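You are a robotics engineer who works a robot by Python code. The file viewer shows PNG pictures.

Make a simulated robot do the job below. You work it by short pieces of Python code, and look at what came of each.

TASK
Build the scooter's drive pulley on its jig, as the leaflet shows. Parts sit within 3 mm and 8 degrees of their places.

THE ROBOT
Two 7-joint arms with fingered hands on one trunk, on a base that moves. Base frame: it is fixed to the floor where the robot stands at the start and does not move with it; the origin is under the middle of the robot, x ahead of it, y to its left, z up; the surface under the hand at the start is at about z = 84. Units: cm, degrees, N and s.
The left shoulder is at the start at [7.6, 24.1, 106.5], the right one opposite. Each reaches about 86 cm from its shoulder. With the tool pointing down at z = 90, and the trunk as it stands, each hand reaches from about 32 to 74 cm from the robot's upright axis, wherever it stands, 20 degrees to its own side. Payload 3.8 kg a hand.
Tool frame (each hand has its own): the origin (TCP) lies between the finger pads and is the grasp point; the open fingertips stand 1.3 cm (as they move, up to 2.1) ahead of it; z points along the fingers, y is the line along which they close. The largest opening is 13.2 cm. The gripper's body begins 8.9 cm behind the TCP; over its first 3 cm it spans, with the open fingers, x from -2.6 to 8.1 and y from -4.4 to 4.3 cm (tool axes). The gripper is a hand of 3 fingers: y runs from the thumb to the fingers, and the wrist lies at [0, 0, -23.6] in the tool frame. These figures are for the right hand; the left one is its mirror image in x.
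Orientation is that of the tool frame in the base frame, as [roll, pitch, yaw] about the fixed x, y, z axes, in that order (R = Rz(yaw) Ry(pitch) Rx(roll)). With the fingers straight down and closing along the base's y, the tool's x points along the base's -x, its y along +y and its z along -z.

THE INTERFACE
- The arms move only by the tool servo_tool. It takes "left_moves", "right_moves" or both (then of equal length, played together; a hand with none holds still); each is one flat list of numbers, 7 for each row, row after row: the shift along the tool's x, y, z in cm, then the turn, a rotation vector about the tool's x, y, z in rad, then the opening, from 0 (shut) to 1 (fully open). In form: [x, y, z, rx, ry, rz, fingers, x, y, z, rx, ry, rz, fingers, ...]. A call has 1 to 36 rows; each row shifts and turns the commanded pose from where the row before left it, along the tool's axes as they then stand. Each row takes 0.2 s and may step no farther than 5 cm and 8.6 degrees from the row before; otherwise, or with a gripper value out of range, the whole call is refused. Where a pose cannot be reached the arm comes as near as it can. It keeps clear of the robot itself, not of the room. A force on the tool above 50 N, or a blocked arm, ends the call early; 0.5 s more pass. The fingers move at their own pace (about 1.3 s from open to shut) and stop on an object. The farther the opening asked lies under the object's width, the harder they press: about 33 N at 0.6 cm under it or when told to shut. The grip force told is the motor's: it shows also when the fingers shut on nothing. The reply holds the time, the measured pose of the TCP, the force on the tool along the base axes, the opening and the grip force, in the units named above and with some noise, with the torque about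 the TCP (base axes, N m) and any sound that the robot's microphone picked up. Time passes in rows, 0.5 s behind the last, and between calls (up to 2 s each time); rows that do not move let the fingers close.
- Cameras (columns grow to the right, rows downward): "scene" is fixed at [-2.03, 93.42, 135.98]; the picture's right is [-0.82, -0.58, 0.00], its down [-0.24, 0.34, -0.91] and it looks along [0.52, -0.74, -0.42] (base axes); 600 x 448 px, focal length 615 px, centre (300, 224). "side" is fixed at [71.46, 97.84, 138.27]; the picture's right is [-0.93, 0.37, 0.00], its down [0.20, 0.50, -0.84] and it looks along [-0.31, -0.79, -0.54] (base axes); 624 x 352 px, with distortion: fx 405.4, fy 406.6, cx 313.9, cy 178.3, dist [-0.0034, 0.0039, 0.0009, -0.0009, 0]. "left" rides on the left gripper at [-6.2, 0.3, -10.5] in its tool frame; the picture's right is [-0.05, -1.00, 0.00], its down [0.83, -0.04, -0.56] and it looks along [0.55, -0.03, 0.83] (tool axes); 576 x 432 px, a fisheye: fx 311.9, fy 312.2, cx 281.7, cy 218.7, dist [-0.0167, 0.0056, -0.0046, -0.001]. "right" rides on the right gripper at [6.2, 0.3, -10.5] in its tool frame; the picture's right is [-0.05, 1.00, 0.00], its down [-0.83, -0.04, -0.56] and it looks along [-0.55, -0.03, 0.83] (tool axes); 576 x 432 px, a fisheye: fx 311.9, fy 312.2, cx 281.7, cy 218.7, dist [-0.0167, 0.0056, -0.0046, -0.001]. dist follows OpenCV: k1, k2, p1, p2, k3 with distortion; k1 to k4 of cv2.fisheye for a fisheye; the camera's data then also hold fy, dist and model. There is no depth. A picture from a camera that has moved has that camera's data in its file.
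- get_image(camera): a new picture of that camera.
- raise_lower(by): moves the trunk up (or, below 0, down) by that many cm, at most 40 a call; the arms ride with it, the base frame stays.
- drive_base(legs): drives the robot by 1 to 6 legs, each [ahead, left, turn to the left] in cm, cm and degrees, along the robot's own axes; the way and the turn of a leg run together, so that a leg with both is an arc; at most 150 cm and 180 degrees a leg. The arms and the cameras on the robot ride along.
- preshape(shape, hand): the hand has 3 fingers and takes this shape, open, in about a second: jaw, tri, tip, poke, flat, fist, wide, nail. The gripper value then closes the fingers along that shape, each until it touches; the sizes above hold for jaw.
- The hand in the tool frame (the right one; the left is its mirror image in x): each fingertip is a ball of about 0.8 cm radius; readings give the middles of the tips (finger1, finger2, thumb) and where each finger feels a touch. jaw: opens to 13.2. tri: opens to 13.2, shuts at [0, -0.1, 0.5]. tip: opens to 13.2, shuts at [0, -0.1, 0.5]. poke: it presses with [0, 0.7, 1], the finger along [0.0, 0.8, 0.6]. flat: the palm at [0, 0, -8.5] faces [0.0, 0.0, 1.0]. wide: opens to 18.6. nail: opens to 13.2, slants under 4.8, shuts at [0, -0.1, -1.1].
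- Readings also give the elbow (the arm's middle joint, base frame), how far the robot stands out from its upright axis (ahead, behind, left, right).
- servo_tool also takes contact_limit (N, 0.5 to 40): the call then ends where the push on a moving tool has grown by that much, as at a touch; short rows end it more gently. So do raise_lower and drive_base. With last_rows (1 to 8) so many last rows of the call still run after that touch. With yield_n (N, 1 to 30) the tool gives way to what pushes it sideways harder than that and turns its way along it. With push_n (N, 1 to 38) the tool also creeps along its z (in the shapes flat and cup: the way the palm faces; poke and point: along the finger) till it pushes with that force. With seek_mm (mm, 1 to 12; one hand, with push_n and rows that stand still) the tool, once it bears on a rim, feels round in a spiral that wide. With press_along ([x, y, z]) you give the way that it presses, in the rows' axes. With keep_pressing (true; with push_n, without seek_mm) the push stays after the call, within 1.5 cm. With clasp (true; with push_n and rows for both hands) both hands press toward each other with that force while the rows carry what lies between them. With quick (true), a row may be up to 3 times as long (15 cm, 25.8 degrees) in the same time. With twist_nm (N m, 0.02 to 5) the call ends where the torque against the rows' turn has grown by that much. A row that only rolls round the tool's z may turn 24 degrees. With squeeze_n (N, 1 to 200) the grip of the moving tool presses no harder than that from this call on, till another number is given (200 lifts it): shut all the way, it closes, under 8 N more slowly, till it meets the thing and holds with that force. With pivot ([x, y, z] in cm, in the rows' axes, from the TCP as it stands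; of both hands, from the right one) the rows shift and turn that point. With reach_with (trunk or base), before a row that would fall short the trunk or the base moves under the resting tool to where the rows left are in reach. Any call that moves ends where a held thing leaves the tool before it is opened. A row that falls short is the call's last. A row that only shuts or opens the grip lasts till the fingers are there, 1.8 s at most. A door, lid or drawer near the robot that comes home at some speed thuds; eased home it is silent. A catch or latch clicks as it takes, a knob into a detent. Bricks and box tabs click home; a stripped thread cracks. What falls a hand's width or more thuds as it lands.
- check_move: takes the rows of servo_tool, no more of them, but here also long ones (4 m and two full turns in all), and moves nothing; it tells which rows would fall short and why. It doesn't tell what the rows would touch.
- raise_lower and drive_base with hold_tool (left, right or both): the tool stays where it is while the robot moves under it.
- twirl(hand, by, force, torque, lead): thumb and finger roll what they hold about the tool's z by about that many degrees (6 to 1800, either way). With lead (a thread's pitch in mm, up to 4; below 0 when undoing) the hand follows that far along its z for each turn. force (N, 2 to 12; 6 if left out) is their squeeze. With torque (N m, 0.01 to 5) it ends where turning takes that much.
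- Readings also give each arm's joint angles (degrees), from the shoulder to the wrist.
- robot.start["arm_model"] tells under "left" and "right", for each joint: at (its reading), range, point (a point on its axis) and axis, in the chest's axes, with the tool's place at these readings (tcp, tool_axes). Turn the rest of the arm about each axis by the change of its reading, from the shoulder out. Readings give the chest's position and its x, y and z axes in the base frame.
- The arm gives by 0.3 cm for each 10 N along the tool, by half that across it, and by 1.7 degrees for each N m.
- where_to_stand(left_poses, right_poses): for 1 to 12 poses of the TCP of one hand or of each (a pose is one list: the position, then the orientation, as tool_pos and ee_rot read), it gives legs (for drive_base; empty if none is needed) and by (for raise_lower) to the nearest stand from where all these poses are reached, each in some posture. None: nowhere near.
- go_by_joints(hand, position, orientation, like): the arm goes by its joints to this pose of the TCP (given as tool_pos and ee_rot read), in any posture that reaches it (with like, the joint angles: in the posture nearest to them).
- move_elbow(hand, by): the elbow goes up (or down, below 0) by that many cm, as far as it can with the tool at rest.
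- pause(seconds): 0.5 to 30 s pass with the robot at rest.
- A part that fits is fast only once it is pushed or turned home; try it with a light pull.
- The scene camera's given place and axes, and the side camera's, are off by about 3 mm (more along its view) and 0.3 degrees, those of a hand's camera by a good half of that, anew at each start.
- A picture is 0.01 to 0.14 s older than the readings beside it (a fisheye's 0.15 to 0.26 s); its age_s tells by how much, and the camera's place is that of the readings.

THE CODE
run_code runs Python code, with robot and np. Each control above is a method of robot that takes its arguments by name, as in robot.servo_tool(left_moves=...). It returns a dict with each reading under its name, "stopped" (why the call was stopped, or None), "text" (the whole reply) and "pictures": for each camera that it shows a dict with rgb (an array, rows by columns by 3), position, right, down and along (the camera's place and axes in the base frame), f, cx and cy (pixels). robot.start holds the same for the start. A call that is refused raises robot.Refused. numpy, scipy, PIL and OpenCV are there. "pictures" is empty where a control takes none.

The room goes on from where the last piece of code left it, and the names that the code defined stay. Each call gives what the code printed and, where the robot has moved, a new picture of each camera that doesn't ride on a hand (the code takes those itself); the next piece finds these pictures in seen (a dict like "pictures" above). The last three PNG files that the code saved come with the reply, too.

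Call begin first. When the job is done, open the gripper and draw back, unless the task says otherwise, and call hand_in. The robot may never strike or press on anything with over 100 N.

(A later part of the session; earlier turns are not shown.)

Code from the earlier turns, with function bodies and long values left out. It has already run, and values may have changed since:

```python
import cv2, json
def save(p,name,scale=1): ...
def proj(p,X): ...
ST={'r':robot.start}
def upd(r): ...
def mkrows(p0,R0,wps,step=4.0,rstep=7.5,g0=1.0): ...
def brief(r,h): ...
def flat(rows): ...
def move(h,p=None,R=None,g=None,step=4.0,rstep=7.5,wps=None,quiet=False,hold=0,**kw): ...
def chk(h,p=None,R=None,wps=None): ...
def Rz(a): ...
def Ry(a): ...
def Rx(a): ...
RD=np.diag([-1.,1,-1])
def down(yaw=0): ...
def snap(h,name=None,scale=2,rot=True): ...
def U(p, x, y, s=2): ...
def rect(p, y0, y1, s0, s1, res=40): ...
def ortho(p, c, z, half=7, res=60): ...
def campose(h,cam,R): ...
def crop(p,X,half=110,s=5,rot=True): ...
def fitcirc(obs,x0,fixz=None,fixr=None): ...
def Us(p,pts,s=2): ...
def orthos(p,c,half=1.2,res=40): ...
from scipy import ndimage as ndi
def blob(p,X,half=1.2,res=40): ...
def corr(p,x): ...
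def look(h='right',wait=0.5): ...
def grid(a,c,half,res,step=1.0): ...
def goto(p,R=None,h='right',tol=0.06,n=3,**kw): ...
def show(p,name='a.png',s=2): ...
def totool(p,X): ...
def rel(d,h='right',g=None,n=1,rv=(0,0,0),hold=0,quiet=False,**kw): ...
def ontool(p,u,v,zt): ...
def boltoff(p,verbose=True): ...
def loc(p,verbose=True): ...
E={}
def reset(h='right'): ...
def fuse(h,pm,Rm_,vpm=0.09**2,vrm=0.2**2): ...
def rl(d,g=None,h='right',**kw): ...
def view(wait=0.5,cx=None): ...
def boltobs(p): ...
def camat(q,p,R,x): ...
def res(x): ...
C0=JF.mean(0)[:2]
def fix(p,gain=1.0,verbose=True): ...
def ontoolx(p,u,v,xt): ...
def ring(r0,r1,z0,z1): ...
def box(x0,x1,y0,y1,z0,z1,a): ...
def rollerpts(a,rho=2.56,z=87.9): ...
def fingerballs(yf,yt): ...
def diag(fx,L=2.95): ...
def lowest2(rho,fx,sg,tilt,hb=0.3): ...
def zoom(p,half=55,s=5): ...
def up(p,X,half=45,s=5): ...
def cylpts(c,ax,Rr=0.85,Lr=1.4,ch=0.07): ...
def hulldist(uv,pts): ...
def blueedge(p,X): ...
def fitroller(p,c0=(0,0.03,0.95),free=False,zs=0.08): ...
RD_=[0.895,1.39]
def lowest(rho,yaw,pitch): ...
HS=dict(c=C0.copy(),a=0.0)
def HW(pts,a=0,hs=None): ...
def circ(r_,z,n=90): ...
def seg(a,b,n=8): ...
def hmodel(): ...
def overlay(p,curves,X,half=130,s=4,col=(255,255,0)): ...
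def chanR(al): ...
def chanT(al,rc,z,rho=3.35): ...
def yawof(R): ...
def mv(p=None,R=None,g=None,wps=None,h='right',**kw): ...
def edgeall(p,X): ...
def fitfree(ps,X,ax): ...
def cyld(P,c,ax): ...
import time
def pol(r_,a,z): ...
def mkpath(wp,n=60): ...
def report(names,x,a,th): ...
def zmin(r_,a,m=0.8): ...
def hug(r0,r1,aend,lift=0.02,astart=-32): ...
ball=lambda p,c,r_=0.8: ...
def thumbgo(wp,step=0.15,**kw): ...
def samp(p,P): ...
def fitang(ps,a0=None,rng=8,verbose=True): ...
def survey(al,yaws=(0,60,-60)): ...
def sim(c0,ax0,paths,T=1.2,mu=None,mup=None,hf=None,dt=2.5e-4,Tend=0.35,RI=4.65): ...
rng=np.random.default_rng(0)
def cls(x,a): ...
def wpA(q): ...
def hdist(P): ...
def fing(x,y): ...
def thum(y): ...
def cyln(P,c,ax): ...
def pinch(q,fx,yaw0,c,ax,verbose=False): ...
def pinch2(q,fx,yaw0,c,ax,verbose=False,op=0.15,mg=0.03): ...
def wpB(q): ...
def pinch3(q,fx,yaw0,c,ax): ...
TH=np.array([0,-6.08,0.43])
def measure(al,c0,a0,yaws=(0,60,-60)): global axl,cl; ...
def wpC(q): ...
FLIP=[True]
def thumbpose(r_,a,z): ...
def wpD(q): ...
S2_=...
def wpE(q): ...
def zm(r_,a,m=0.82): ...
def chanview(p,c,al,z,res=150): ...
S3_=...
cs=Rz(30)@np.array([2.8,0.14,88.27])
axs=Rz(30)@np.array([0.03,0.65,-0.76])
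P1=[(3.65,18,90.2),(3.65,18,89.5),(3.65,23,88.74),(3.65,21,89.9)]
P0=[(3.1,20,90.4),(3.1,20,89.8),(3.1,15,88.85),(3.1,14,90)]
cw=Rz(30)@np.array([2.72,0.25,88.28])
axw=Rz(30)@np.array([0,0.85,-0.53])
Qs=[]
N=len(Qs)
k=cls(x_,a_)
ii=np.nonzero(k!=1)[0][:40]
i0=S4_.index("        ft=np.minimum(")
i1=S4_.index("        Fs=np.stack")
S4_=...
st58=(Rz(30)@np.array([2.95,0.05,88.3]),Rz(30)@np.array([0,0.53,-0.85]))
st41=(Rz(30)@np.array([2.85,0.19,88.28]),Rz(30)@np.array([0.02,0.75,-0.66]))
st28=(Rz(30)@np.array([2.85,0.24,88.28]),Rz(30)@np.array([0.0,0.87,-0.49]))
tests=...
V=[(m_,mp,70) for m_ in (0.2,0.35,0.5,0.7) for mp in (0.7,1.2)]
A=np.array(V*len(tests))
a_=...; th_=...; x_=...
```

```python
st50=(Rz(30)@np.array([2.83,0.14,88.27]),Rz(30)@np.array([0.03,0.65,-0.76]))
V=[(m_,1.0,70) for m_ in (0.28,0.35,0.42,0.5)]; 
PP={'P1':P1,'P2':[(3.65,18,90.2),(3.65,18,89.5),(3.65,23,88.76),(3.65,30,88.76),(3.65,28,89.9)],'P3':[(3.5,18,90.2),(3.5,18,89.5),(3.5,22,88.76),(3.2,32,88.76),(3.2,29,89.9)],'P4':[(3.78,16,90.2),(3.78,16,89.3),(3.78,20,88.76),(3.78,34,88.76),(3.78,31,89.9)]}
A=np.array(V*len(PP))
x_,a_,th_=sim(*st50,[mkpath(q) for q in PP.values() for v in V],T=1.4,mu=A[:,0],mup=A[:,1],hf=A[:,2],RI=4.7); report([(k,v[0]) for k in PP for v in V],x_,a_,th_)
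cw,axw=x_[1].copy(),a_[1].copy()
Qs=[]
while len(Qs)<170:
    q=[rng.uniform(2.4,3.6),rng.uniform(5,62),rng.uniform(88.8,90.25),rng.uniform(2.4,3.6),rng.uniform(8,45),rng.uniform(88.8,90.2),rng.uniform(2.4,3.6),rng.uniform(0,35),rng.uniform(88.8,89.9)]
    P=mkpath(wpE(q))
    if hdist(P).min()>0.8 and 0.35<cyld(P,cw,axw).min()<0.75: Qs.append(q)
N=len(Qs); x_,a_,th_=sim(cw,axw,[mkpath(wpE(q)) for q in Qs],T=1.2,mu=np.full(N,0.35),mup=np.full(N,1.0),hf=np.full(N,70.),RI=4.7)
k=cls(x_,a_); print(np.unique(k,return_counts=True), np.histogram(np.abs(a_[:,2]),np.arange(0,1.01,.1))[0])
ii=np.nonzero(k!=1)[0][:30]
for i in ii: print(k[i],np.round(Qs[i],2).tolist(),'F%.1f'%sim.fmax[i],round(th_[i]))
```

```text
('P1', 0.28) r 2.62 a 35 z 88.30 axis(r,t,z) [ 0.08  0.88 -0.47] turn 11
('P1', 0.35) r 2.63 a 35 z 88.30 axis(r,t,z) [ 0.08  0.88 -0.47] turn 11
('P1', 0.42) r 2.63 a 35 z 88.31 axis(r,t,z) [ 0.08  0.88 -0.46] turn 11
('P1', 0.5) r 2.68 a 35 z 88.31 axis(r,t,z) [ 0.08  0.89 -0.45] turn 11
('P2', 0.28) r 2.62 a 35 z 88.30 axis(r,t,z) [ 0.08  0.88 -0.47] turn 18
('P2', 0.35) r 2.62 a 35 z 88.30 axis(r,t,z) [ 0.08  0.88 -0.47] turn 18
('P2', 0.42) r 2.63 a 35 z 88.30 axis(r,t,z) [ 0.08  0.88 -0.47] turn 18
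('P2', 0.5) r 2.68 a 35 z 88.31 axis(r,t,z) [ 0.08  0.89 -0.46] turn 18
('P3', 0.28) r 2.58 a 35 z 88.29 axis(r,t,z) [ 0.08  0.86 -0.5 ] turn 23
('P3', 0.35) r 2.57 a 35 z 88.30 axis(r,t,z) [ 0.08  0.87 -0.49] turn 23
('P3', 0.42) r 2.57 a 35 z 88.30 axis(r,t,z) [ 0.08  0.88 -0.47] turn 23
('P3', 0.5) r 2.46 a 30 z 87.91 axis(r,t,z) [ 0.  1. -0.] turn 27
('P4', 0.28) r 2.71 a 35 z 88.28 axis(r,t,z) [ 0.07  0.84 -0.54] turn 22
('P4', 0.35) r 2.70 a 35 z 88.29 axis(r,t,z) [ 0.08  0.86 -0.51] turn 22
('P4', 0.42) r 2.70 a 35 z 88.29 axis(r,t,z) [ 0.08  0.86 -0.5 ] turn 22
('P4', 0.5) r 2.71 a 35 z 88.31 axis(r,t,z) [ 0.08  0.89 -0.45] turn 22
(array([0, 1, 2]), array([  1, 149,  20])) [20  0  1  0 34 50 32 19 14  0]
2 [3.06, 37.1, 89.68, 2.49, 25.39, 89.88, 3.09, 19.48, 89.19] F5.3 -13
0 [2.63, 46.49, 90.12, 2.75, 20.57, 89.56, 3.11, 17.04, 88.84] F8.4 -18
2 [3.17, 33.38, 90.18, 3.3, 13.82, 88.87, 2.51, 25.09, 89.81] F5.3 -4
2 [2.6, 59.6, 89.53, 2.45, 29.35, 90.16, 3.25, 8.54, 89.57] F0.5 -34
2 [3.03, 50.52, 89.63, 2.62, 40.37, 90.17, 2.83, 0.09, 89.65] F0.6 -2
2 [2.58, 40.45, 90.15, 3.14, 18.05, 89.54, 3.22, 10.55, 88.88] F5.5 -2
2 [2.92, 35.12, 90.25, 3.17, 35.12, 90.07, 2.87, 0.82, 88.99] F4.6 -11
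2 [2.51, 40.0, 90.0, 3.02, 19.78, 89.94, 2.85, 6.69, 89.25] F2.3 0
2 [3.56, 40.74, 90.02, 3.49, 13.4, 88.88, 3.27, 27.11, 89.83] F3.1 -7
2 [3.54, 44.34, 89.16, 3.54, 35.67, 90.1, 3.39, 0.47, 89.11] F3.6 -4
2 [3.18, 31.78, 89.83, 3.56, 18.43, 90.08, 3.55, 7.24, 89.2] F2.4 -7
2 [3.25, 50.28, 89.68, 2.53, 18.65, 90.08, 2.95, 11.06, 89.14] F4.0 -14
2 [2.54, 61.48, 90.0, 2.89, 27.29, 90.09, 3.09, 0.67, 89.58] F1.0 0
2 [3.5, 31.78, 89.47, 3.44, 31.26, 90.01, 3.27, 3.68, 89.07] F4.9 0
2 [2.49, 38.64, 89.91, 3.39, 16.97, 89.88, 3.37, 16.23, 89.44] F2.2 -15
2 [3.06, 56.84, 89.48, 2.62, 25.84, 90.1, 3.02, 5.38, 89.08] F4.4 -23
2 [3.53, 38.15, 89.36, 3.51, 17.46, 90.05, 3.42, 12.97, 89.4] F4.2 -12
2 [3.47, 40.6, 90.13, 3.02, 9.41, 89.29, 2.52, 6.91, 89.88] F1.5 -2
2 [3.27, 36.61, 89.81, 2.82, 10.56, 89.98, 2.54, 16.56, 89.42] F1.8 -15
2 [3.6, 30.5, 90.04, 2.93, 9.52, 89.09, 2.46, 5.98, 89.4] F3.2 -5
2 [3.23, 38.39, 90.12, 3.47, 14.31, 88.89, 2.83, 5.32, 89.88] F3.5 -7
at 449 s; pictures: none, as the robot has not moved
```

```python
Qs=[];nm=[]
for a0,z0 in ((46,89.8),(40,89.9),(36,89.95)):
    for a1,z1 in ((30,90.0),(28,89.85)):
        for a2,z2 in ((16,89.6),(8,89.55),(8,89.3)):
            Qs.append([(2.8,a0,90.4),(2.8,a0,z0),(2.8,a1,z1),(2.8,a2,z2),(2.8,a2,90.2)]); nm.append((a0,z0,a1,z1,a2,z2))
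V=[(m_,mp,70,dz) for m_,mp in ((0.28,0.8),(0.35,1.2),(0.45,1.0)) for dz in (-0.08,0,0.08)]; A=np.array(V*len(Qs))
x_,a_,th_=sim(cw+0.15*np.array(pol(1,30,0))+[0,0,0.01],axw,[mkpath(q)+[0,0,v[3]] for q in Qs for v in V],T=1.2,mu=A[:,0],mup=A[:,1],hf=A[:,2],RI=4.7)
k=cls(x_,a_).reshape(len(Qs),-1)
for q,kk,t_,f in zip(nm,k,th_.reshape(len(Qs),-1),sim.fmax.reshape(len(Qs),-1)): print(q,kk,t_.min().round(),f.max().round(1))
```

```text
(46, 89.8, 30, 90.0, 16, 89.6) [1 1 1 1 1 1 1 1 1] -30.0 3.6
(46, 89.8, 30, 90.0, 8, 89.55) [1 1 1 1 1 1 1 1 1] -38.0 4.2
(46, 89.8, 30, 90.0, 8, 89.3) [1 1 1 1 1 1 1 1 1] -38.0 6.6
(46, 89.8, 28, 89.85, 16, 89.6) [1 1 1 1 1 1 1 1 1] -30.0 3.6
(46, 89.8, 28, 89.85, 8, 89.55) [1 1 1 1 1 1 1 1 1] -38.0 4.0
(46, 89.8, 28, 89.85, 8, 89.3) [1 1 1 1 1 1 1 1 1] -38.0 6.5
(40, 89.9, 30, 90.0, 16, 89.6) [1 1 2 1 1 2 1 1 2] -23.0 5.3
(40, 89.9, 30, 90.0, 8, 89.55) [1 1 2 1 1 2 1 1 2] -31.0 5.7
(40, 89.9, 30, 90.0, 8, 89.3) [2 1 2 2 1 2 2 1 2] -31.0 7.6
(40, 89.9, 28, 89.85, 16, 89.6) [1 1 1 1 1 1 1 1 1] -23.0 5.2
(40, 89.9, 28, 89.85, 8, 89.55) [1 1 1 1 1 1 1 1 1] -31.0 5.8
(40, 89.9, 28, 89.85, 8, 89.3) [2 1 1 2 1 1 2 1 1] -31.0 7.6
(36, 89.95, 30, 90.0, 16, 89.6) [1 1 2 1 1 2 1 1 2] -15.0 7.0
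(36, 89.95, 30, 90.0, 8, 89.55) [1 1 2 1 1 2 1 1 2] -16.0 6.8
(36, 89.95, 30, 90.0, 8, 89.3) [1 1 2 1 1 2 1 1 2] -10.0 7.2
(36, 89.95, 28, 89.85, 16, 89.6) [1 1 1 1 1 1 1 1 1] -18.0 6.8
(36, 89.95, 28, 89.85, 8, 89.55) [1 1 1 1 1 1 1 1 1] -21.0 6.5
(36, 89.95, 28, 89.85, 8, 89.3) [1 1 1 1 1 1 1 1 1] -12.0 7.1
at 449 s; pictures: none, as the robot has not moved
```

```python
S5_=S4_.replace("        b=rz(b); vb","        if it%60==0: hm=np.minimum(hm,hdist(rz(b)))\n        b=rz(b); vb").replace("fmax=np.zeros(N)","fmax=np.zeros(N); hm=np.full(N,9.)").replace("    sim.fmax=","    sim.hm=hm; sim.fmax=")
exec(S5_)
Qs=[]
while len(Qs)<220:
    a0=rng.uniform(2,26); a1=a0+rng.uniform(-8,14); a2=a1+rng.uniform(-10,14); r0=rng.uniform(2.4,3.7); r1=min(r0+rng.uniform(0,0.8),3.8)
    q=[r0,a0,rng.uniform(88.8,89.7),r1,a1,rng.uniform(88.55,89.3),min(r1+rng.uniform(-0.2,0.7),3.8),a2,rng.uniform(88.45,88.95)]
    Qs.append(q)
t0=time.time();N=len(Qs); x_,a_,th_=sim(*st50,[mkpath(wpE(q)) for q in Qs],T=1.2,mu=np.full(N,0.35),mup=np.full(N,1.0),hf=np.full(N,70.),RI=4.7)
k=cls(x_,a_); print(time.time()-t0,np.unique(k,return_counts=True), np.histogram(np.abs(a_[:,2]),np.arange(0,1.01,.1))[0])
ii=np.nonzero((k==2)&(sim.hm>0.7))[0][:40]
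for i in ii: print(k[i],np.round(Qs[i],2).tolist(),'F%.1f'%sim.fmax[i],round(th_[i]),sim.hm[i].round(2))
GOOD=[Qs[i] for i in ii]
```

```text
67.0999584197998 (array([0, 1, 2]), array([ 28, 143,  49])) [49  0  0  1  6 29 68 55  9  3]
2 [2.45, 10.13, 89.16, 3.13, 17.64, 88.89, 3.57, 16.23, 88.82] F5.3 15 0.79
2 [3.34, 16.11, 89.59, 3.8, 25.13, 89.01, 3.8, 27.33, 88.69] F1.4 17 0.81
2 [3.39, 19.61, 89.48, 3.8, 18.28, 88.98, 3.72, 10.99, 88.56] F2.1 8 0.82
2 [3.22, 16.34, 89.59, 3.8, 14.77, 88.9, 3.8, 23.03, 88.58] F2.4 14 0.76
2 [3.57, 22.87, 89.64, 3.76, 23.22, 88.77, 3.69, 23.57, 88.63] F1.3 13 0.71
2 [3.34, 16.2, 89.68, 3.8, 21.45, 89.13, 3.8, 20.68, 88.59] F0.9 11 0.75
2 [3.62, 22.5, 89.1, 3.75, 19.96, 89.03, 3.74, 16.82, 88.83] F1.3 5 0.87
2 [3.25, 13.24, 89.63, 3.8, 12.55, 88.74, 3.8, 12.09, 88.51] F1.4 4 0.72
2 [2.59, 8.41, 89.15, 2.99, 9.78, 88.79, 3.38, 8.73, 88.84] F2.2 0 0.83
2 [3.55, 16.06, 88.81, 3.8, 26.92, 88.74, 3.8, 18.6, 88.71] F0.5 15 0.81
2 [3.67, 23.88, 89.09, 3.8, 27.72, 88.92, 3.8, 29.47, 88.8] F1.9 16 0.82
2 [3.42, 23.18, 89.25, 3.8, 18.1, 88.82, 3.8, 16.6, 88.64] F2.5 7 0.77
2 [3.63, 20.7, 89.63, 3.8, 28.04, 89.11, 3.8, 30.26, 88.61] F1.1 19 0.72
2 [3.03, 9.96, 89.35, 3.23, 9.71, 89.1, 3.47, 22.75, 88.48] F1.9 18 0.71
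2 [3.2, 3.33, 89.65, 3.41, 14.11, 88.62, 3.24, 23.28, 88.66] F1.3 16 0.71
2 [2.91, 9.15, 89.01, 3.27, 17.09, 88.86, 3.39, 29.43, 88.72] F2.0 23 0.84
2 [3.56, 16.1, 88.86, 3.8, 17.81, 88.91, 3.8, 16.25, 88.63] F0.5 6 0.74
2 [2.93, 7.24, 89.04, 3.72, 20.48, 89.22, 3.8, 23.07, 88.77] F0.6 14 0.82
2 [3.35, 17.4, 89.39, 3.52, 14.28, 88.8, 3.51, 20.33, 88.83] F2.7 12 0.9
2 [3.54, 24.69, 89.42, 3.8, 20.8, 88.69, 3.8, 19.51, 88.7] F3.1 10 0.79
2 [3.28, 19.41, 88.84, 3.73, 31.72, 88.66, 3.8, 42.14, 88.79] F3.7 32 0.79
2 [3.42, 18.84, 88.96, 3.73, 14.78, 88.63, 3.8, 28.02, 88.61] F1.2 18 0.73
2 [2.74, 2.33, 89.06, 3.31, 8.85, 88.68, 3.36, 7.65, 88.77] F0.6 0 0.76
2 [3.52, 25.03, 89.68, 3.7, 38.11, 88.62, 3.8, 47.13, 88.8] F4.5 35 0.73
2 [3.59, 14.96, 89.52, 3.8, 24.49, 88.77, 3.68, 19.9, 88.9] F0.7 12 0.83
2 [2.4, 8.75, 88.88, 2.91, 11.14, 89.1, 2.79, 5.28, 88.67] F2.1 8 0.7
2 [2.76, 5.81, 89.04, 3.28, 10.63, 88.93, 3.8, 2.55, 88.47] F0.5 0 0.82
at 449 s; pictures: none, as the robot has not moved
```

```python
G=[GOOD[i] for i in (0,1,2,3,5,6,7,8,9,11,16,17,18,22,24,26)]
G+=[[3.0,12,89.4,3.4,13,89.0,3.75,16,88.75],[2.9,9,89.1,3.3,11,88.9,3.75,18,88.75],[3.2,17,89.6,3.55,17,89.15,3.78,19,88.75],[2.7,7,89.1,3.2,10,88.85,3.7,12,88.7]]
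V=[(0.28,0.9,55,0,0,0),(0.35,1.2,90,0,0,0),(0.45,1.0,70,0,0,0),(0.35,1.0,70,.1,0,0),(0.35,1.0,70,-.1,0,0),(0.35,1.0,70,0,.1,0),(0.35,1.0,70,0,-.1,0),(0.35,1.0,70,0,0,.08),(0.35,1.0,70,0,0,-.08)]; A=np.array(V*len(G))
x_,a_,th_=sim(*st50,[mkpath(wpE(q))+v[3:] for q in G for v in V],T=1.3,mu=A[:,0],mup=A[:,1],hf=A[:,2],RI=4.7)
k=cls(x_,a_).reshape(len(G),-1)
for q,kk,t_,f in zip(G,k,th_.reshape(len(G),-1),sim.fmax.reshape(len(G),-1)): print(np.round(q,2).tolist(),kk,t_.max().round(),f.max().round(1))
```

```text
[2.45, 10.13, 89.16, 3.13, 17.64, 88.89, 3.57, 16.23, 88.82] [2 2 1 2 2 1 2 1 2] 22.0 6.5
[3.34, 16.11, 89.59, 3.8, 25.13, 89.01, 3.8, 27.33, 88.69] [2 2 1 2 1 2 2 2 2] 49.0 7.4
[3.39, 19.61, 89.48, 3.8, 18.28, 88.98, 3.72, 10.99, 88.56] [1 2 2 2 2 2 2 2 1] 20.0 3.9
[3.22, 16.34, 89.59, 3.8, 14.77, 88.9, 3.8, 23.03, 88.58] [2 2 1 2 1 2 2 1 2] 32.0 5.7
[3.34, 16.2, 89.68, 3.8, 21.45, 89.13, 3.8, 20.68, 88.59] [2 2 2 2 2 2 2 2 2] 22.0 2.9
[3.62, 22.5, 89.1, 3.75, 19.96, 89.03, 3.74, 16.82, 88.83] [1 1 1 1 1 2 1 1 2] 7.0 2.7
[3.25, 13.24, 89.63, 3.8, 12.55, 88.74, 3.8, 12.09, 88.51] [2 2 2 2 2 1 1 2 2] 9.0 2.5
[2.59, 8.41, 89.15, 2.99, 9.78, 88.79, 3.38, 8.73, 88.84] [1 2 1 1 2 2 1 1 2] 1.0 4.0
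[3.55, 16.06, 88.81, 3.8, 26.92, 88.74, 3.8, 18.6, 88.71] [1 2 2 1 2 1 1 1 2] 17.0 1.0
[3.42, 23.18, 89.25, 3.8, 18.1, 88.82, 3.8, 16.6, 88.64] [1 2 1 1 2 2 2 2 1] 9.0 5.0
[3.56, 16.1, 88.86, 3.8, 17.81, 88.91, 3.8, 16.25, 88.63] [2 2 2 1 2 2 1 2 2] 7.0 1.0
[2.93, 7.24, 89.04, 3.72, 20.48, 89.22, 3.8, 23.07, 88.77] [2 2 1 1 2 2 1 1 2] 16.0 4.3
[3.35, 17.4, 89.39, 3.52, 14.28, 88.8, 3.51, 20.33, 88.83] [1 2 1 1 1 1 1 2 1] 11.0 3.7
[2.74, 2.33, 89.06, 3.31, 8.85, 88.68, 3.36, 7.65, 88.77] [1 2 2 1 2 2 1 1 2] 2.0 0.9
[3.59, 14.96, 89.52, 3.8, 24.49, 88.77, 3.68, 19.9, 88.9] [1 2 1 1 2 2 1 1 2] 14.0 1.1
[2.76, 5.81, 89.04, 3.28, 10.63, 88.93, 3.8, 2.55, 88.47] [2 2 1 1 2 2 1 1 2] 3.0 1.7
[3.0, 12.0, 89.4, 3.4, 13.0, 89.0, 3.75, 16.0, 88.75] [2 1 1 1 1 1 1 1 1] 5.0 4.1
[2.9, 9.0, 89.1, 3.3, 11.0, 88.9, 3.75, 18.0, 88.75] [2 2 1 2 2 2 2 1 2] 11.0 3.6
[3.2, 17.0, 89.6, 3.55, 17.0, 89.15, 3.78, 19.0, 88.75] [2 1 1 2 1 1 1 2 1] 16.0 6.4
[2.7, 7.0, 89.1, 3.2, 10.0, 88.85, 3.7, 12.0, 88.7] [2 2 1 2 2 2 2 2 2] 6.0 2.5
at 449 s; pictures: none, as the robot has not moved
```

```python
def thumbpose(r_,a,z):
    R=Rz(a+HS['a']+(-8 if FLIP[0] else 8))@Ry(-15)@(Rz(180) if FLIP[0] else np.eye(3))@Rx(5)@RD
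    return HW(pol(r_,a,z))[0]-R@TH,R
def recentre(p,rng=8):
    x=fitang([p],HS['a'],rng); HS['a']=x[0]; HS['c']=C0+x[1:]; return x
t,R=thumbpose(3.34,16.2,93.5); r=mv(t,R,step=2)
t,R=thumbpose(3.34,16.2,90.4); r=mv(t,R,step=1)
p=view(); recentre(p)
r=thumbgo([(3.34,16.2,90.3),(3.34,16.2,89.68),(3.78,21.45,89.13),(3.78,20.7,88.6)],step=0.1,contact_limit=6); print(r.get('right_touch'))
pA=view()
r=thumbgo([(3.76,20,89.8)],step=0.2); r=thumbgo([(3.7,20,92.5)],step=0.8)
pB=view(); HS['a']+=8; recentre(pB,15)
Xc=HW(pol(2.6,30,88.2))[0]
save(np.hstack([crop(q,Xc,80,4) for q in (pA,pB)]),'a.png')
```

```text
est [51.74 42.82 94.39] read [51.73, 42.83, 94.31] [175.0, 15.3, -107.7] F [0.5, -0.3, 0.9] w 10.53 gf 0.1 stop None
est [51.72 42.82 91.31] read [51.64, 42.8, 91.26] [174.9, 15.2, -107.6] F [-0.5, -0.2, 0.5] w 10.53 gf 0.1 stop None
housing angle 48.4 offset [-0.09  0.02] score 21.2 median 1.0
est [51.46 42.89 89.53] read [51.49, 42.92, 89.53] [175.3, 15.0, -102.7] F [0.1, -0.3, 2.3] w 10.54 gf 0.0 stop None
[None, None, [0.07, -5.88, 1.06]]
est [51.51 42.91 90.67] read [51.55, 42.87, 90.45] [174.8, 15.1, -103.4] F [0.3, -0.5, -0.5] w 10.53 gf 0.1 stop None
est [51.48 42.86 93.42] read [51.48, 42.86, 93.41] [174.8, 15.1, -103.4] F [0.3, -1.0, 0.8] w 10.53 gf 0.1 stop None
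housing angle 58.2 offset [-0.07  0.01] score 21.2 median 0.7
at 463 s; pictures: scene, side, a.png
```

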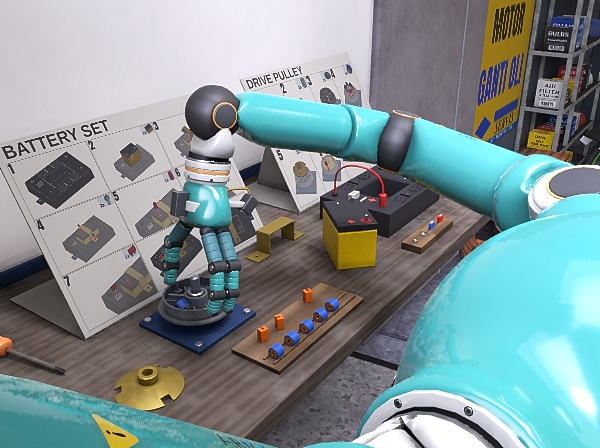

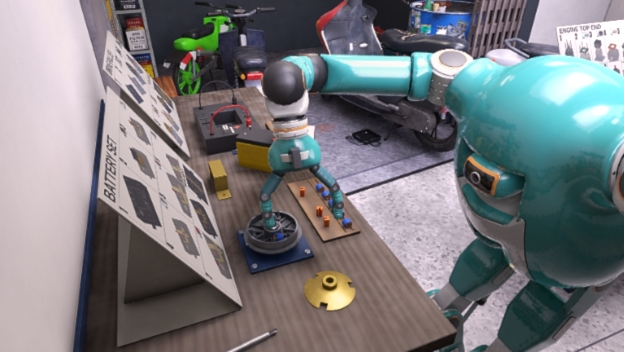

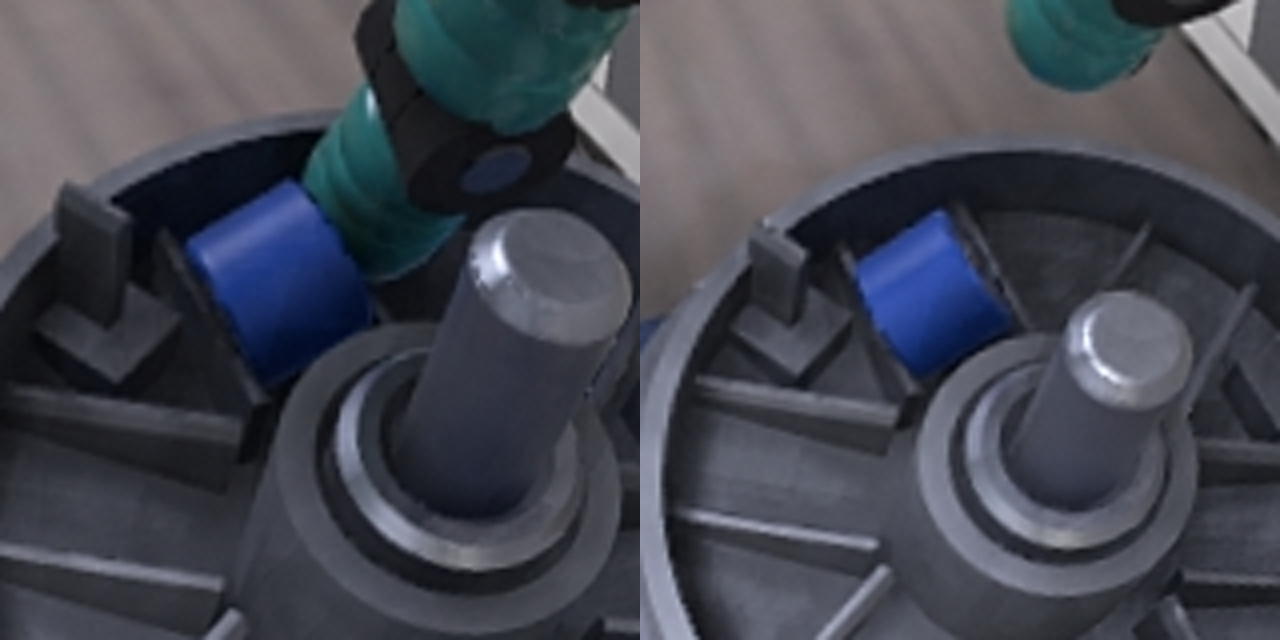

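```python
al=30+HS['a']; X=HW(pol(2.8,30,88.2))[0]; Z=[]
for yaw,pit,d in [(al-180,0,1.0),(al-180,-20,0.5),(al-90,0,0),(al,20,0)]:
    R=Rz(yaw)@Ry(pit)@RD
    r=mv(np.r_[X[:2],93.5]+Rz(yaw)@[d,0,0],R,quiet=True); q=fix(view(),verbose=False); Z.append(q)
x=fitang(Z); 
save(np.vstack([np.hstack([cv2.convertScaleAbs(crop(q,X,45,6),alpha=1.3) for q in Z[:2]]),np.hstack([cv2.convertScaleAbs(crop(q,X,45,6),alpha=1.3) for q in Z[2:]])]),'a.png')
```

```text
housing angle 58.3 offset [-0.01  0.1 ] score 20.0 median 1.0
at 477 s; pictures: scene, side, a.png
```

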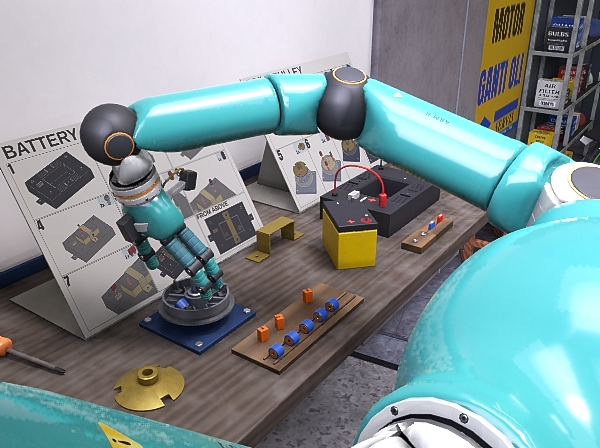

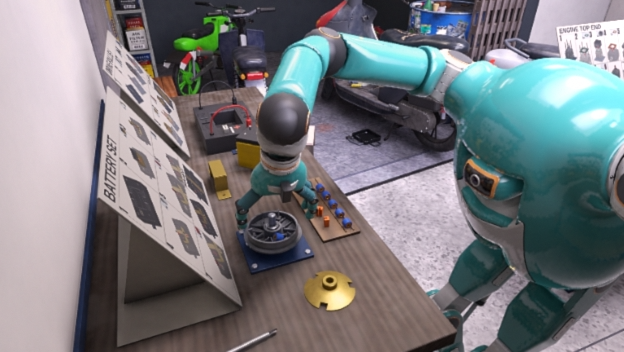

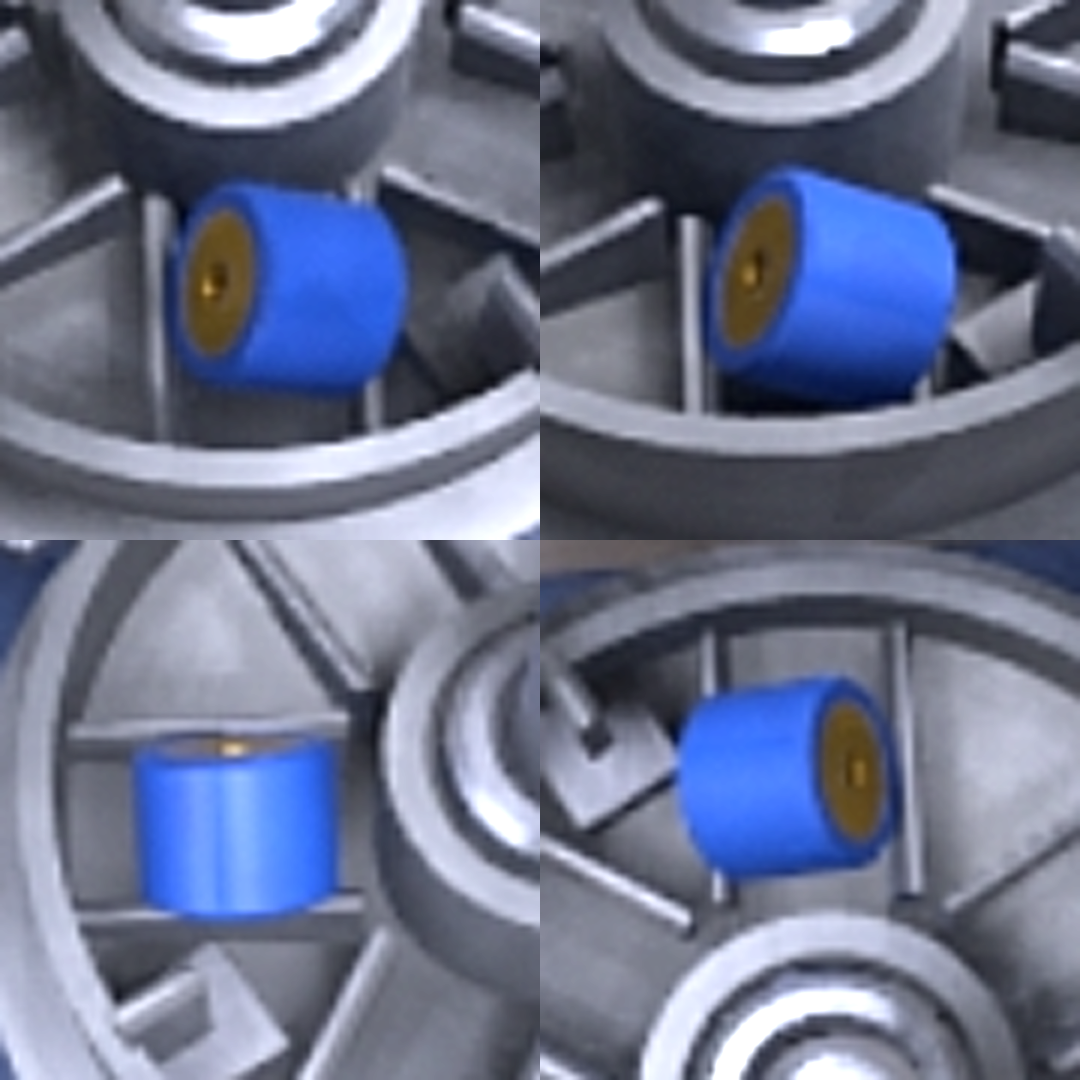

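```python
def edgeall(p,X):
    a,toimg,tocrop=up(p,X,45); f=cv2.GaussianBlur(a.astype(np.float32),(0,0),2)
    bl=(f[...,2]-np.maximum(f[...,0],f[...,1])); m=(bl>22)&(bl>0.27*f[...,2]); lab,n=ndi.label(m)
    cc=tocrop(proj(p,X)[0]).astype(int); sub=lab[cc[1]-50:cc[1]+50,cc[0]-50:cc[0]+50].ravel(); k=np.argmax(np.bincount(sub)[1:])+1
    m=ndi.binary_erosion(ndi.binary_fill_holes(lab==k),iterations=1)
    cs,_=cv2.findContours(m.astype(np.uint8),cv2.RETR_EXTERNAL,cv2.CHAIN_APPROX_NONE); c=max(cs,key=len)[:,0]
    h=cv2.convexHull(c); keep=np.array([cv2.pointPolygonTest(h,(float(u),float(v)),True)<2 for u,v in c])
    return toimg(c[keep][::4])
c,ax=fitfree(Z,X,Rz(al)@[0,0.88,-0.47]); off=np.r_[C0+x[1:],0]
print((Rz(-al)@(c-off)).round(2),(Rz(-al)@ax).round(2))
save(np.hstack([overlay(q,hmodel()+[cylpts(c,ax,*RD_)[::2]],c,45,4) for q in Z]),'a.png')
cl=Rz(-HS['a'])@(c-off); axl=Rz(-HS['a'])@ax
```

```text
[ 2.98  0.22 88.32] [-0.03  0.79 -0.62]
at 477 s; pictures: a.png
```

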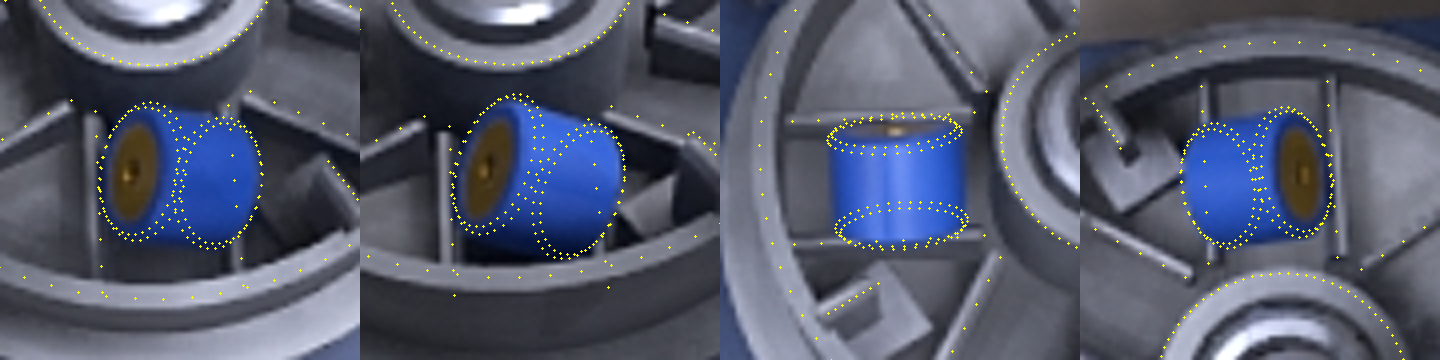

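```python
cw=Rz(30)@np.array([2.96,0.255,88.33]); axw=Rz(30)@np.array([0,0.88,-0.475])
def wpF(q):
    p0,t0_,z0,p1,t1,z1=q
    P=[Rz(30)@np.array(w) for w in ([p0,t0_,90.5],[p0,t0_,z0],[p1,t1,z1],[p1,t1,90.5])]
    return [(np.hypot(*w[:2]),np.degrees(np.arctan2(w[1],w[0])),w[2]) for w in P]
def ztouch(p_,t_,c,ax,d=0.78):
    zs=np.arange(90.6,88.3,-0.01); dd=cyld(np.array([[p_,t_,z] for z in zs])@Rz(30).T,c,ax); return zs[np.argmax(dd<d)] if (dd<d).any() else None
Qs=[]
while len(Qs)<220:
    p0=rng.uniform(1.8,3.4); t0_=rng.uniform(-1.3,0.6); z0=ztouch(p0,t0_,cw,axw)
    if z0 is None: continue
    z0-=rng.uniform(0.02,0.2); q=[p0,t0_,z0,p0+rng.uniform(0.3,1.6),t0_+rng.uniform(-0.6,0.4),z0+rng.uniform(-0.7,0.2)]
    if hdist(mkpath(wpF(q))).min()>0.78: Qs.append(q)
N=len(Qs); x_,a_,th_=sim(cw,axw,[mkpath(wpF(q)) for q in Qs],T=1.1,mu=np.full(N,0.35),mup=np.full(N,1.0),hf=np.full(N,70.),RI=4.7)
k=cls(x_,a_); print(np.unique(k,return_counts=True), np.histogram(np.abs(a_[:,2]),np.arange(0,1.01,.1))[0])
Qa=np.array(Qs)
for lo in np.arange(-1.3,0.6,0.3):
    m=(Qa[:,1]>=lo)&(Qa[:,1]<lo+0.3); print('t0',round(lo,1),m.sum(),[ (int((m&w).sum()),int((k[m&w]==2).sum())) for w in (Qa[:,0]<2.4,(Qa[:,0]>=2.4)&(Qa[:,0]<2.9),Qa[:,0]>=2.9)])
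ii=np.nonzero((k==2)&(sim.hm>0.72)&(sim.fmax<4))[0][:40]
for i in ii: print(k[i],np.round(Qs[i],2).tolist(),'F%.1f'%sim.fmax[i],round(th_[i]),sim.hm[i].round(2))
GOOD=[Qs[i] for i in ii]
```

```text
(array([1, 2]), array([149,  71])) [71  0  0  1 28 86 24  9  1  0]
t0 -1.3 4 [(2, 1), (2, 1), (0, 0)]
t0 -1.0 16 [(7, 1), (6, 5), (3, 1)]
t0 -0.7 32 [(6, 0), (17, 4), (9, 0)]
t0 -0.4 47 [(21, 4), (15, 2), (11, 1)]
t0 -0.1 56 [(21, 11), (20, 7), (15, 5)]
t0 0.2 51 [(19, 12), (16, 8), (16, 4)]
t0 0.5 14 [(6, 1), (4, 1), (4, 2)]
2 [2.26, -0.14, 89.91, 3.57, -0.3, 89.96] F2.9 8 1.15
2 [2.62, -0.82, 89.37, 3.46, -0.85, 88.97] F2.4 12 1.06
2 [2.4, -0.26, 89.94, 3.7, -0.64, 90.07] F1.1 0 1.26
2 [2.73, -0.68, 89.58, 3.55, -0.75, 89.12] F3.0 14 1.01
2 [2.65, -0.69, 89.53, 3.77, -0.67, 88.98] F3.7 21 0.79
2 [2.4, -1.07, 88.88, 3.3, -0.78, 88.85] F0.8 10 0.91
2 [2.45, 0.24, 90.0, 3.74, 0.01, 89.95] F2.7 1 1.32
2 [3.0, 0.13, 90.06, 3.56, -0.19, 90.06] F1.2 -2 1.52
2 [3.22, -0.02, 89.99, 4.24, -0.53, 89.72] F2.9 -1 0.84
2 [2.68, 0.49, 90.05, 4.23, 0.55, 89.86] F2.7 0 0.97
2 [2.14, 0.34, 89.81, 2.88, -0.06, 89.8] F2.9 -4 1.01
2 [2.87, 0.42, 89.98, 3.9, 0.07, 89.91] F2.1 0 1.19
2 [2.77, -0.26, 89.93, 4.19, -0.47, 89.99] F1.8 0 1.1
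2 [2.73, 0.32, 90.1, 3.91, 0.04, 89.84] F2.7 3 1.13
2 [2.61, -1.01, 88.94, 3.4, -0.92, 89.03] F0.9 4 0.98
2 [2.08, 0.5, 89.72, 3.56, 0.18, 89.86] F2.8 5 0.93
2 [2.32, -0.08, 90.05, 3.19, -0.39, 89.98] F2.6 -2 1.29
2 [2.41, 0.02, 90.03, 3.23, -0.54, 89.93] F3.2 -7 1.32
2 [2.4, -1.0, 88.95, 3.26, -1.11, 88.74] F1.0 4 0.85
2 [3.06, 0.18, 90.08, 4.63, -0.09, 89.75] F2.2 5 0.79
2 [2.6, -0.43, 89.81, 3.86, -0.53, 89.89] F1.6 0 1.18
2 [2.79, 0.46, 90.08, 4.15, 0.32, 89.85] F2.6 0 1.01
2 [2.1, -0.15, 89.88, 3.55, 0.13, 90.07] F2.8 0 1.06
2 [2.79, -0.82, 89.39, 3.71, -0.52, 89.1] F2.9 17 0.88
2 [2.5, -1.0, 89.08, 3.33, -0.78, 88.93] F1.6 10 1.02
2 [1.97, 0.17, 89.75, 3.51, -0.21, 89.84] F3.1 3 0.88
2 [2.29, 0.17, 89.88, 2.77, -0.2, 89.8] F3.4 -5 1.13
2 [3.03, -0.79, 89.32, 3.37, -0.97, 88.88] F1.8 6 0.95
2 [2.72, 0.01, 89.99, 4.18, -0.23, 89.95] F2.5 6 1.08
2 [2.79, -0.04, 90.04, 4.21, -0.32, 89.96] F2.0 4 1.07
2 [2.58, -0.98, 89.07, 3.69, -0.75, 89.19] F1.0 6 0.89
2 [3.15, 0.15, 90.13, 4.45, -0.18, 89.77] F1.7 3 0.83
2 [2.21, 0.28, 89.89, 3.44, 0.34, 89.88] F3.9 0 1.12
2 [3.33, 0.43, 89.99, 3.86, -0.09, 89.97] F0.7 -2 1.27
2 [2.46, -0.62, 89.63, 3.45, -0.92, 89.28] F0.9 0 1.1
2 [3.14, 0.31, 89.98, 4.48, -0.08, 89.78] F2.2 0 0.83
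2 [2.06, -0.17, 89.87, 2.98, -0.26, 89.79] F3.8 0 1.02
2 [3.08, -0.18, 90.07, 4.43, -0.64, 89.92] F0.9 0 0.96
2 [3.26, 0.55, 89.86, 4.26, 0.26, 89.7] F2.2 0 0.81
2 [2.05, 0.41, 89.82, 3.54, 0.05, 89.82] F3.1 7 0.98
at 477 s; pictures: none, as the robot has not moved
```

```python
G=[GOOD[i] for i in (0,2,6,11,12,13,15,20,21,28,29,31,32)]
G+=[[2.6,0.2,89.98,4.2,-0.25,89.9],[2.5,0.1,89.97,4.0,-0.4,89.93],[2.6,0.3,89.98,4.3,-0.1,89.85],[2.4,0.2,89.95,4.0,-0.2,89.95],[2.7,0.15,90.0,4.3,-0.4,89.85]]
V=[(0.28,0.8,55,0,0,0),(0.35,1.2,90,0,0,0),(0.45,1.0,70,0,0,0),(0.35,1.0,70,.1,0,0),(0.35,1.0,70,-.1,0,0),(0.35,1.0,70,0,.1,0),(0.35,1.0,70,0,-.1,0),(0.35,1.0,70,0,0,.07),(0.35,1.0,70,0,0,-.07)]; A=np.array(V*len(G))
x_,a_,th_=sim(cw,axw,[mkpath(wpF(q))+v[3:] for q in G for v in V],T=1.3,mu=A[:,0],mup=A[:,1],hf=A[:,2],RI=4.7)
k=cls(x_,a_).reshape(len(G),-1)
for q,kk,t_,f in zip(G,k,th_.reshape(len(G),-1),sim.fmax.reshape(len(G),-1)): print(np.round(q,2).tolist(),kk,t_.max().round(),f.max().round(1),round(ztouch(q[0],q[1],cw,axw),2))
```

```text
[2.26, -0.14, 89.91, 3.57, -0.3, 89.96] [2 2 2 2 2 2 2 2 2] 13.0 3.7 90.03
[2.4, -0.26, 89.94, 3.7, -0.64, 90.07] [2 2 1 1 2 2 1 1 2] 0.0 1.8 90.04
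[2.45, 0.24, 90.0, 3.74, 0.01, 89.95] [2 2 2 2 2 2 2 2 2] 7.0 3.2 90.11
[2.87, 0.42, 89.98, 3.9, 0.07, 89.91] [2 2 1 2 2 2 2 2 2] 0.0 2.9 90.13
[2.77, -0.26, 89.93, 4.19, -0.47, 89.99] [2 2 1 2 2 2 2 2 2] 3.0 2.5 90.11
[2.73, 0.32, 90.1, 3.91, 0.04, 89.84] [2 2 2 2 2 2 2 2 2] 6.0 3.3 90.15
[2.08, 0.5, 89.72, 3.56, 0.18, 89.86] [2 2 2 2 2 2 2 2 2] 6.0 3.5 89.81
[2.6, -0.43, 89.81, 3.86, -0.53, 89.89] [1 2 1 1 1 2 1 1 1] 0.0 2.2 89.99
[2.79, 0.46, 90.08, 4.15, 0.32, 89.85] [2 2 1 2 2 2 2 1 2] 7.0 3.2 90.11
[2.72, 0.01, 89.99, 4.18, -0.23, 89.95] [2 2 2 2 2 2 2 2 2] 9.0 3.2 90.18
[2.79, -0.04, 90.04, 4.21, -0.32, 89.96] [2 2 2 2 2 2 2 2 2] 7.0 2.8 90.18
[3.15, 0.15, 90.13, 4.45, -0.18, 89.77] [1 2 2 2 2 2 2 1 2] 5.0 2.4 90.19
[2.21, 0.28, 89.89, 3.44, 0.34, 89.88] [2 2 1 2 2 2 2 2 2] 18.0 4.4 90.0
[2.6, 0.2, 89.98, 4.2, -0.25, 89.9] [2 2 2 2 2 2 2 2 2] 0.0 3.6 90.15
[2.5, 0.1, 89.97, 4.0, -0.4, 89.93] [2 2 2 2 2 2 2 2 2] -1.0 4.0 90.14
[2.6, 0.3, 89.98, 4.3, -0.1, 89.85] [2 2 2 2 2 2 2 2 2] 8.0 3.6 90.13
[2.4, 0.2, 89.95, 4.0, -0.2, 89.95] [2 2 2 2 2 2 2 2 2] 0.0 3.4 90.1
[2.7, 0.15, 90.0, 4.3, -0.4, 89.85] [2 2 2 2 2 2 2 2 2] 0.0 4.2 90.18
at 477 s; pictures: none, as the robot has not moved
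```

```python
al=30+HS['a']; Rq=Rz(al)@RD
def tpos(p_,t_,z): return HW([p_,t_,z],30)[0]-Rq@TH
r=mv(tpos(2.6,0.2,93.5),Rq,step=2); r=mv(tpos(2.6,0.2,90.7),step=1)
p=view(); recentre(p)
r=mv(tpos(2.6,0.2,89.93),step=0.05,contact_limit=2.2); print(r.get('right_touch'))
zc=E['right']['p'][2]+Rq[2]@TH; print('ball z',zc)
r=upd(robot.pause(seconds=1)); print(r['right_mean force'],r.get('right_touch'))
```

```text
est [49.86 41.04 93.92] read [49.86, 41.0, 93.89] [179.8, -0.2, -91.8] F [0.6, -0.6, 0.6] w 10.58 gf 0.2 stop None
est [49.86 41.05 91.12] read [49.82, 41.06, 91.06] [179.8, -0.3, -91.8] F [1.3, -0.6, -0.4] w 10.58 gf 0.1 stop None
housing angle 58.6 offset [-0.    0.09] score 19.7 median 0.8
est [49.88 41.08 90.61] read [49.85, 41.05, 90.6] [179.8, -0.3, -92.0] F [-0.4, -0.3, 1.1] w 10.58 gf 0.0 stop stopped in row 4 (right hand): the force on the tool changed by as much as was asked; the 
[None, None, [-0.32, -6.35, 1.21]]
ball z 90.17528748752454
[-0.45, -0.51, 1.67] [None, None, [-0.25, -6.38, 1.08]]
at 482 s; pictures: scene, side
```

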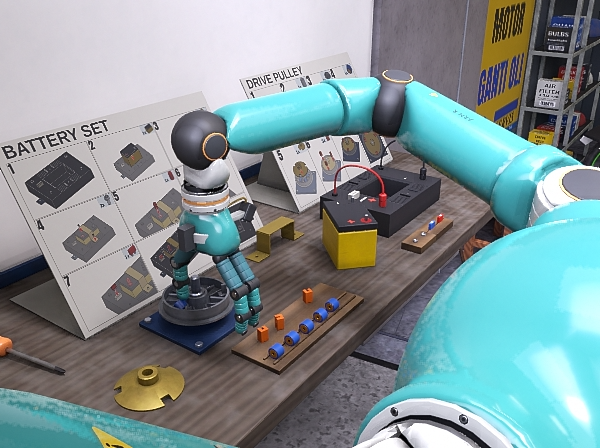

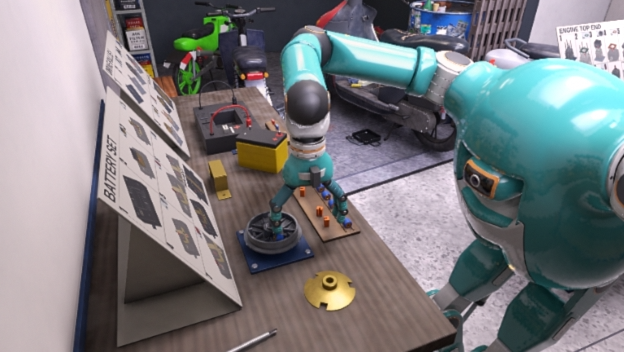

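```python
ims=[]
for w in [(3.1,0.06,90.14),(3.65,-0.1,90.08),(4.2,-0.25,90.0)]:
    r=mv(tpos(*w),step=0.1,contact_limit=7,hold=2); print(r.get('right_touch')); ims.append(crop(view(),HW(pol(3.2,30,88.2))[0],60,3))
    if r['stopped']: break
r=rl([0,0,1],step=0.2); r=rl([0,0,2.5],step=1)
q=view(1.0); ims.append(crop(q,HW(pol(3.2,30,88.2))[0],60,3))
save(np.hstack(ims),'a.png')
```

```text
est [50.03 41.63 90.54] read [49.95, 41.66, 90.45] [-180.0, 0.0, -91.9] F [0.17, 0.08, -0.21] w 10.55 gf 0.1 stop None
None
est [50.23 42.18 90.48] read [50.2, 42.24, 90.39] [-180.0, 0.0, -91.9] F [0.35, 0.06, -0.09] w 10.55 gf 0.0 stop None
None
est [50.39 42.72 90.44] read [50.37, 42.76, 90.46] [-180.0, 0.0, -91.9] F [-0.12, 0.12, 0.13] w 10.55 gf 0.0 stop None
None
est [50.41 42.72 91.41] read [50.48, 42.72, 91.29] [-180.0, 0.0, -91.9] F [0.0, -0.3, 0.0] w 10.55 gf 0.1 stop None
est [50.41 42.74 93.9 ] read [50.44, 42.84, 93.85] [-180.0, 0.0, -91.9] F [-0.4, 0.4, 0.7] w 10.55 gf 0.1 stop None
at 492 s; pictures: scene, side, a.png
```

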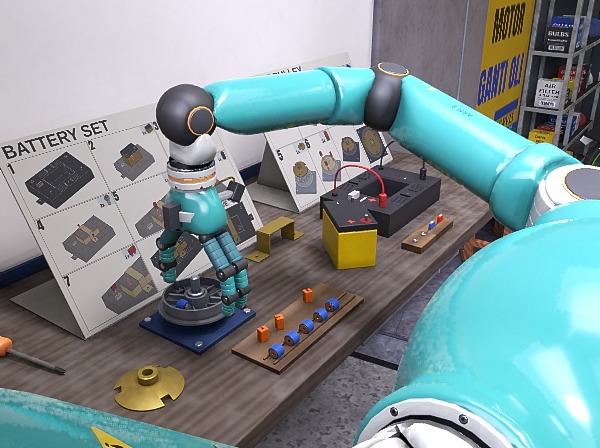

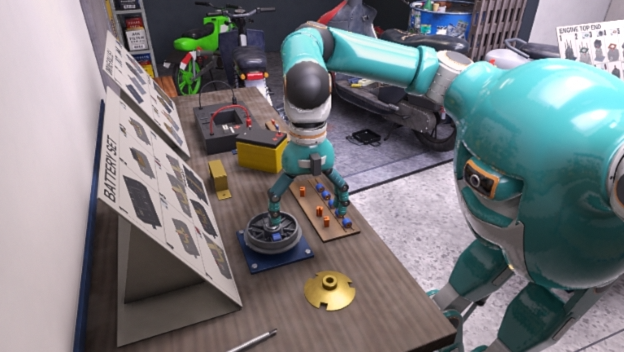

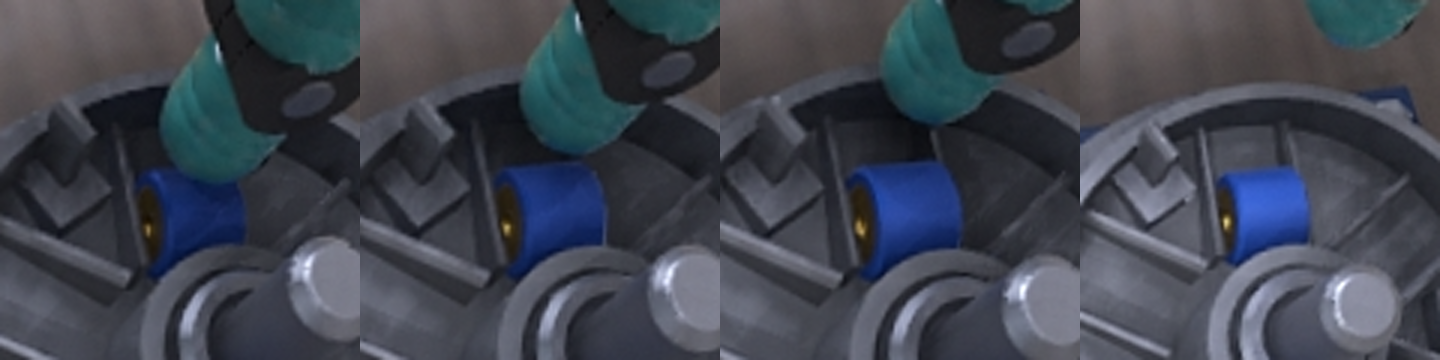

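```python
im=measure(30,pol(2.6,30,87.95),[Rz(30)@[0.0,1,0.0]],yaws=(0,-90,-180)); save(im,'a.png')
RG=Rx(4)@RD
r=mv(wps=[([50,32,96],RG,0.18),([40.65,24.8,90],RG,0.18)],hold=2)
def pickroller(cy,cx=40.68,zt=0.72,sq=4,yoff=0.12):
    c=np.array([cx,cy,85.72])
    r=mv(c-RG@[0,yoff,zt]+[0,0,1.8],RG,g=0.18,quiet=True)
    q=view(); o=fitroller(q,c0=(0,yoff,zt+1.8),zs=0.02)
    W=q['tcp']+q['R']@o[0]; c=np.r_[W[:2],85.72]; print('roller at',W.round(2))
    r=mv(c-RG@[0,yoff,zt],step=0.5,contact_limit=3,quiet=True)
    if r['stopped']: print(r['stopped']); return None
    q0=view(); o0=fitroller(q0,c0=(0,yoff,zt),zs=0.02)
    r=rl([0,0,0],g=0,hold=1,squeeze_n=sq); print(r['right_fingertips'],r.get('right_touch'))
    return o0
o0=pickroller(24.8)
r=rl([0,0,0.35],step=0.2)
ims=[o0[2]]
for i in range(4):
    q=view(0.5 if i==0 else 4); o=fitroller(q,c0=(0,0.1,0.72),zs=0.02); print(ST['r']['time'],ST['r']['right_width'],ST['r'].get('right_touch')); ims.append(o[2])
save(np.hstack(ims),'b.png',0.65)
```

```text
housing angle 57.4 offset [-0.    0.05] score 21.2 median 0.8
now r 2.60 a 31 z 87.96 axis(r,t,z) [0.02 0.99 0.12] turn 0
est [40.69 24.82 89.95] read [40.75, 24.87, 89.87] [176.0, 0.1, -180.0] F [-0.46, -0.21, -0.02] w 2.42 gf 0.1 stop None
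roller in tool [-0.    0.25  2.52] yaw,tilt [-1.   5.9] [] rms 0.14 220
roller at [40.69 25.02 85.7 ]
roller in tool [0.02 0.14 0.71] yaw,tilt [0.3 3.1] [] rms 0.39 247
est [40.73 24.85 86.42] read [40.87, 24.82, 86.42] [176.0, 0.1, -180.0] F [0.01, 0.1, 0.73] w 0.86 gf 3.4 stop None
[[1.19, 1.13, 0.53], [-1.21, 1.33, 0.45], [-0.04, -1.39, 0.47]] [[0.81, 0.76, 0.87], [-0.89, 0.8, 0.8], [0.03, -0.67, 0.51]]
est [40.71 24.84 86.78] read [40.66, 24.82, 86.81] [176.0, 0.1, -180.0] F [0.2, -0.2, 0.1] w 0.83 gf 4.0 stop None
roller in tool [0.03 0.06 0.72] yaw,tilt [-1.7  8.6] [] rms 0.17 113
510.3 0.83 [[0.76, 0.74, 0.75], [-0.83, 0.72, 0.62], [-0.01, -0.73, 0.47]]
roller in tool [0.03 0.06 0.72] yaw,tilt [-1.8  8.8] [] rms 0.14 112
514.3 0.83 [[0.73, 0.69, 0.72], [-0.76, 0.7, 0.56], [-0.01, -0.63, 0.52]]
roller in tool [0.03 0.02 0.72] yaw,tilt [-2.2  5.8] [] rms 0.15 113
518.3 0.82 [[0.72, 0.69, 0.75], [-0.78, 0.7, 0.62], [-0.02, -0.72, 0.5]]
roller in tool [0.03 0.07 0.72] yaw,tilt [-1.5  6.4] [] rms 0.14 109
522.3 0.78 [[0.68, 0.72, 0.72], [-0.75, 0.66, 0.66], [-0.04, -0.66, 0.51]]
at 522 s; pictures: scene, side, a.png, b.png
```

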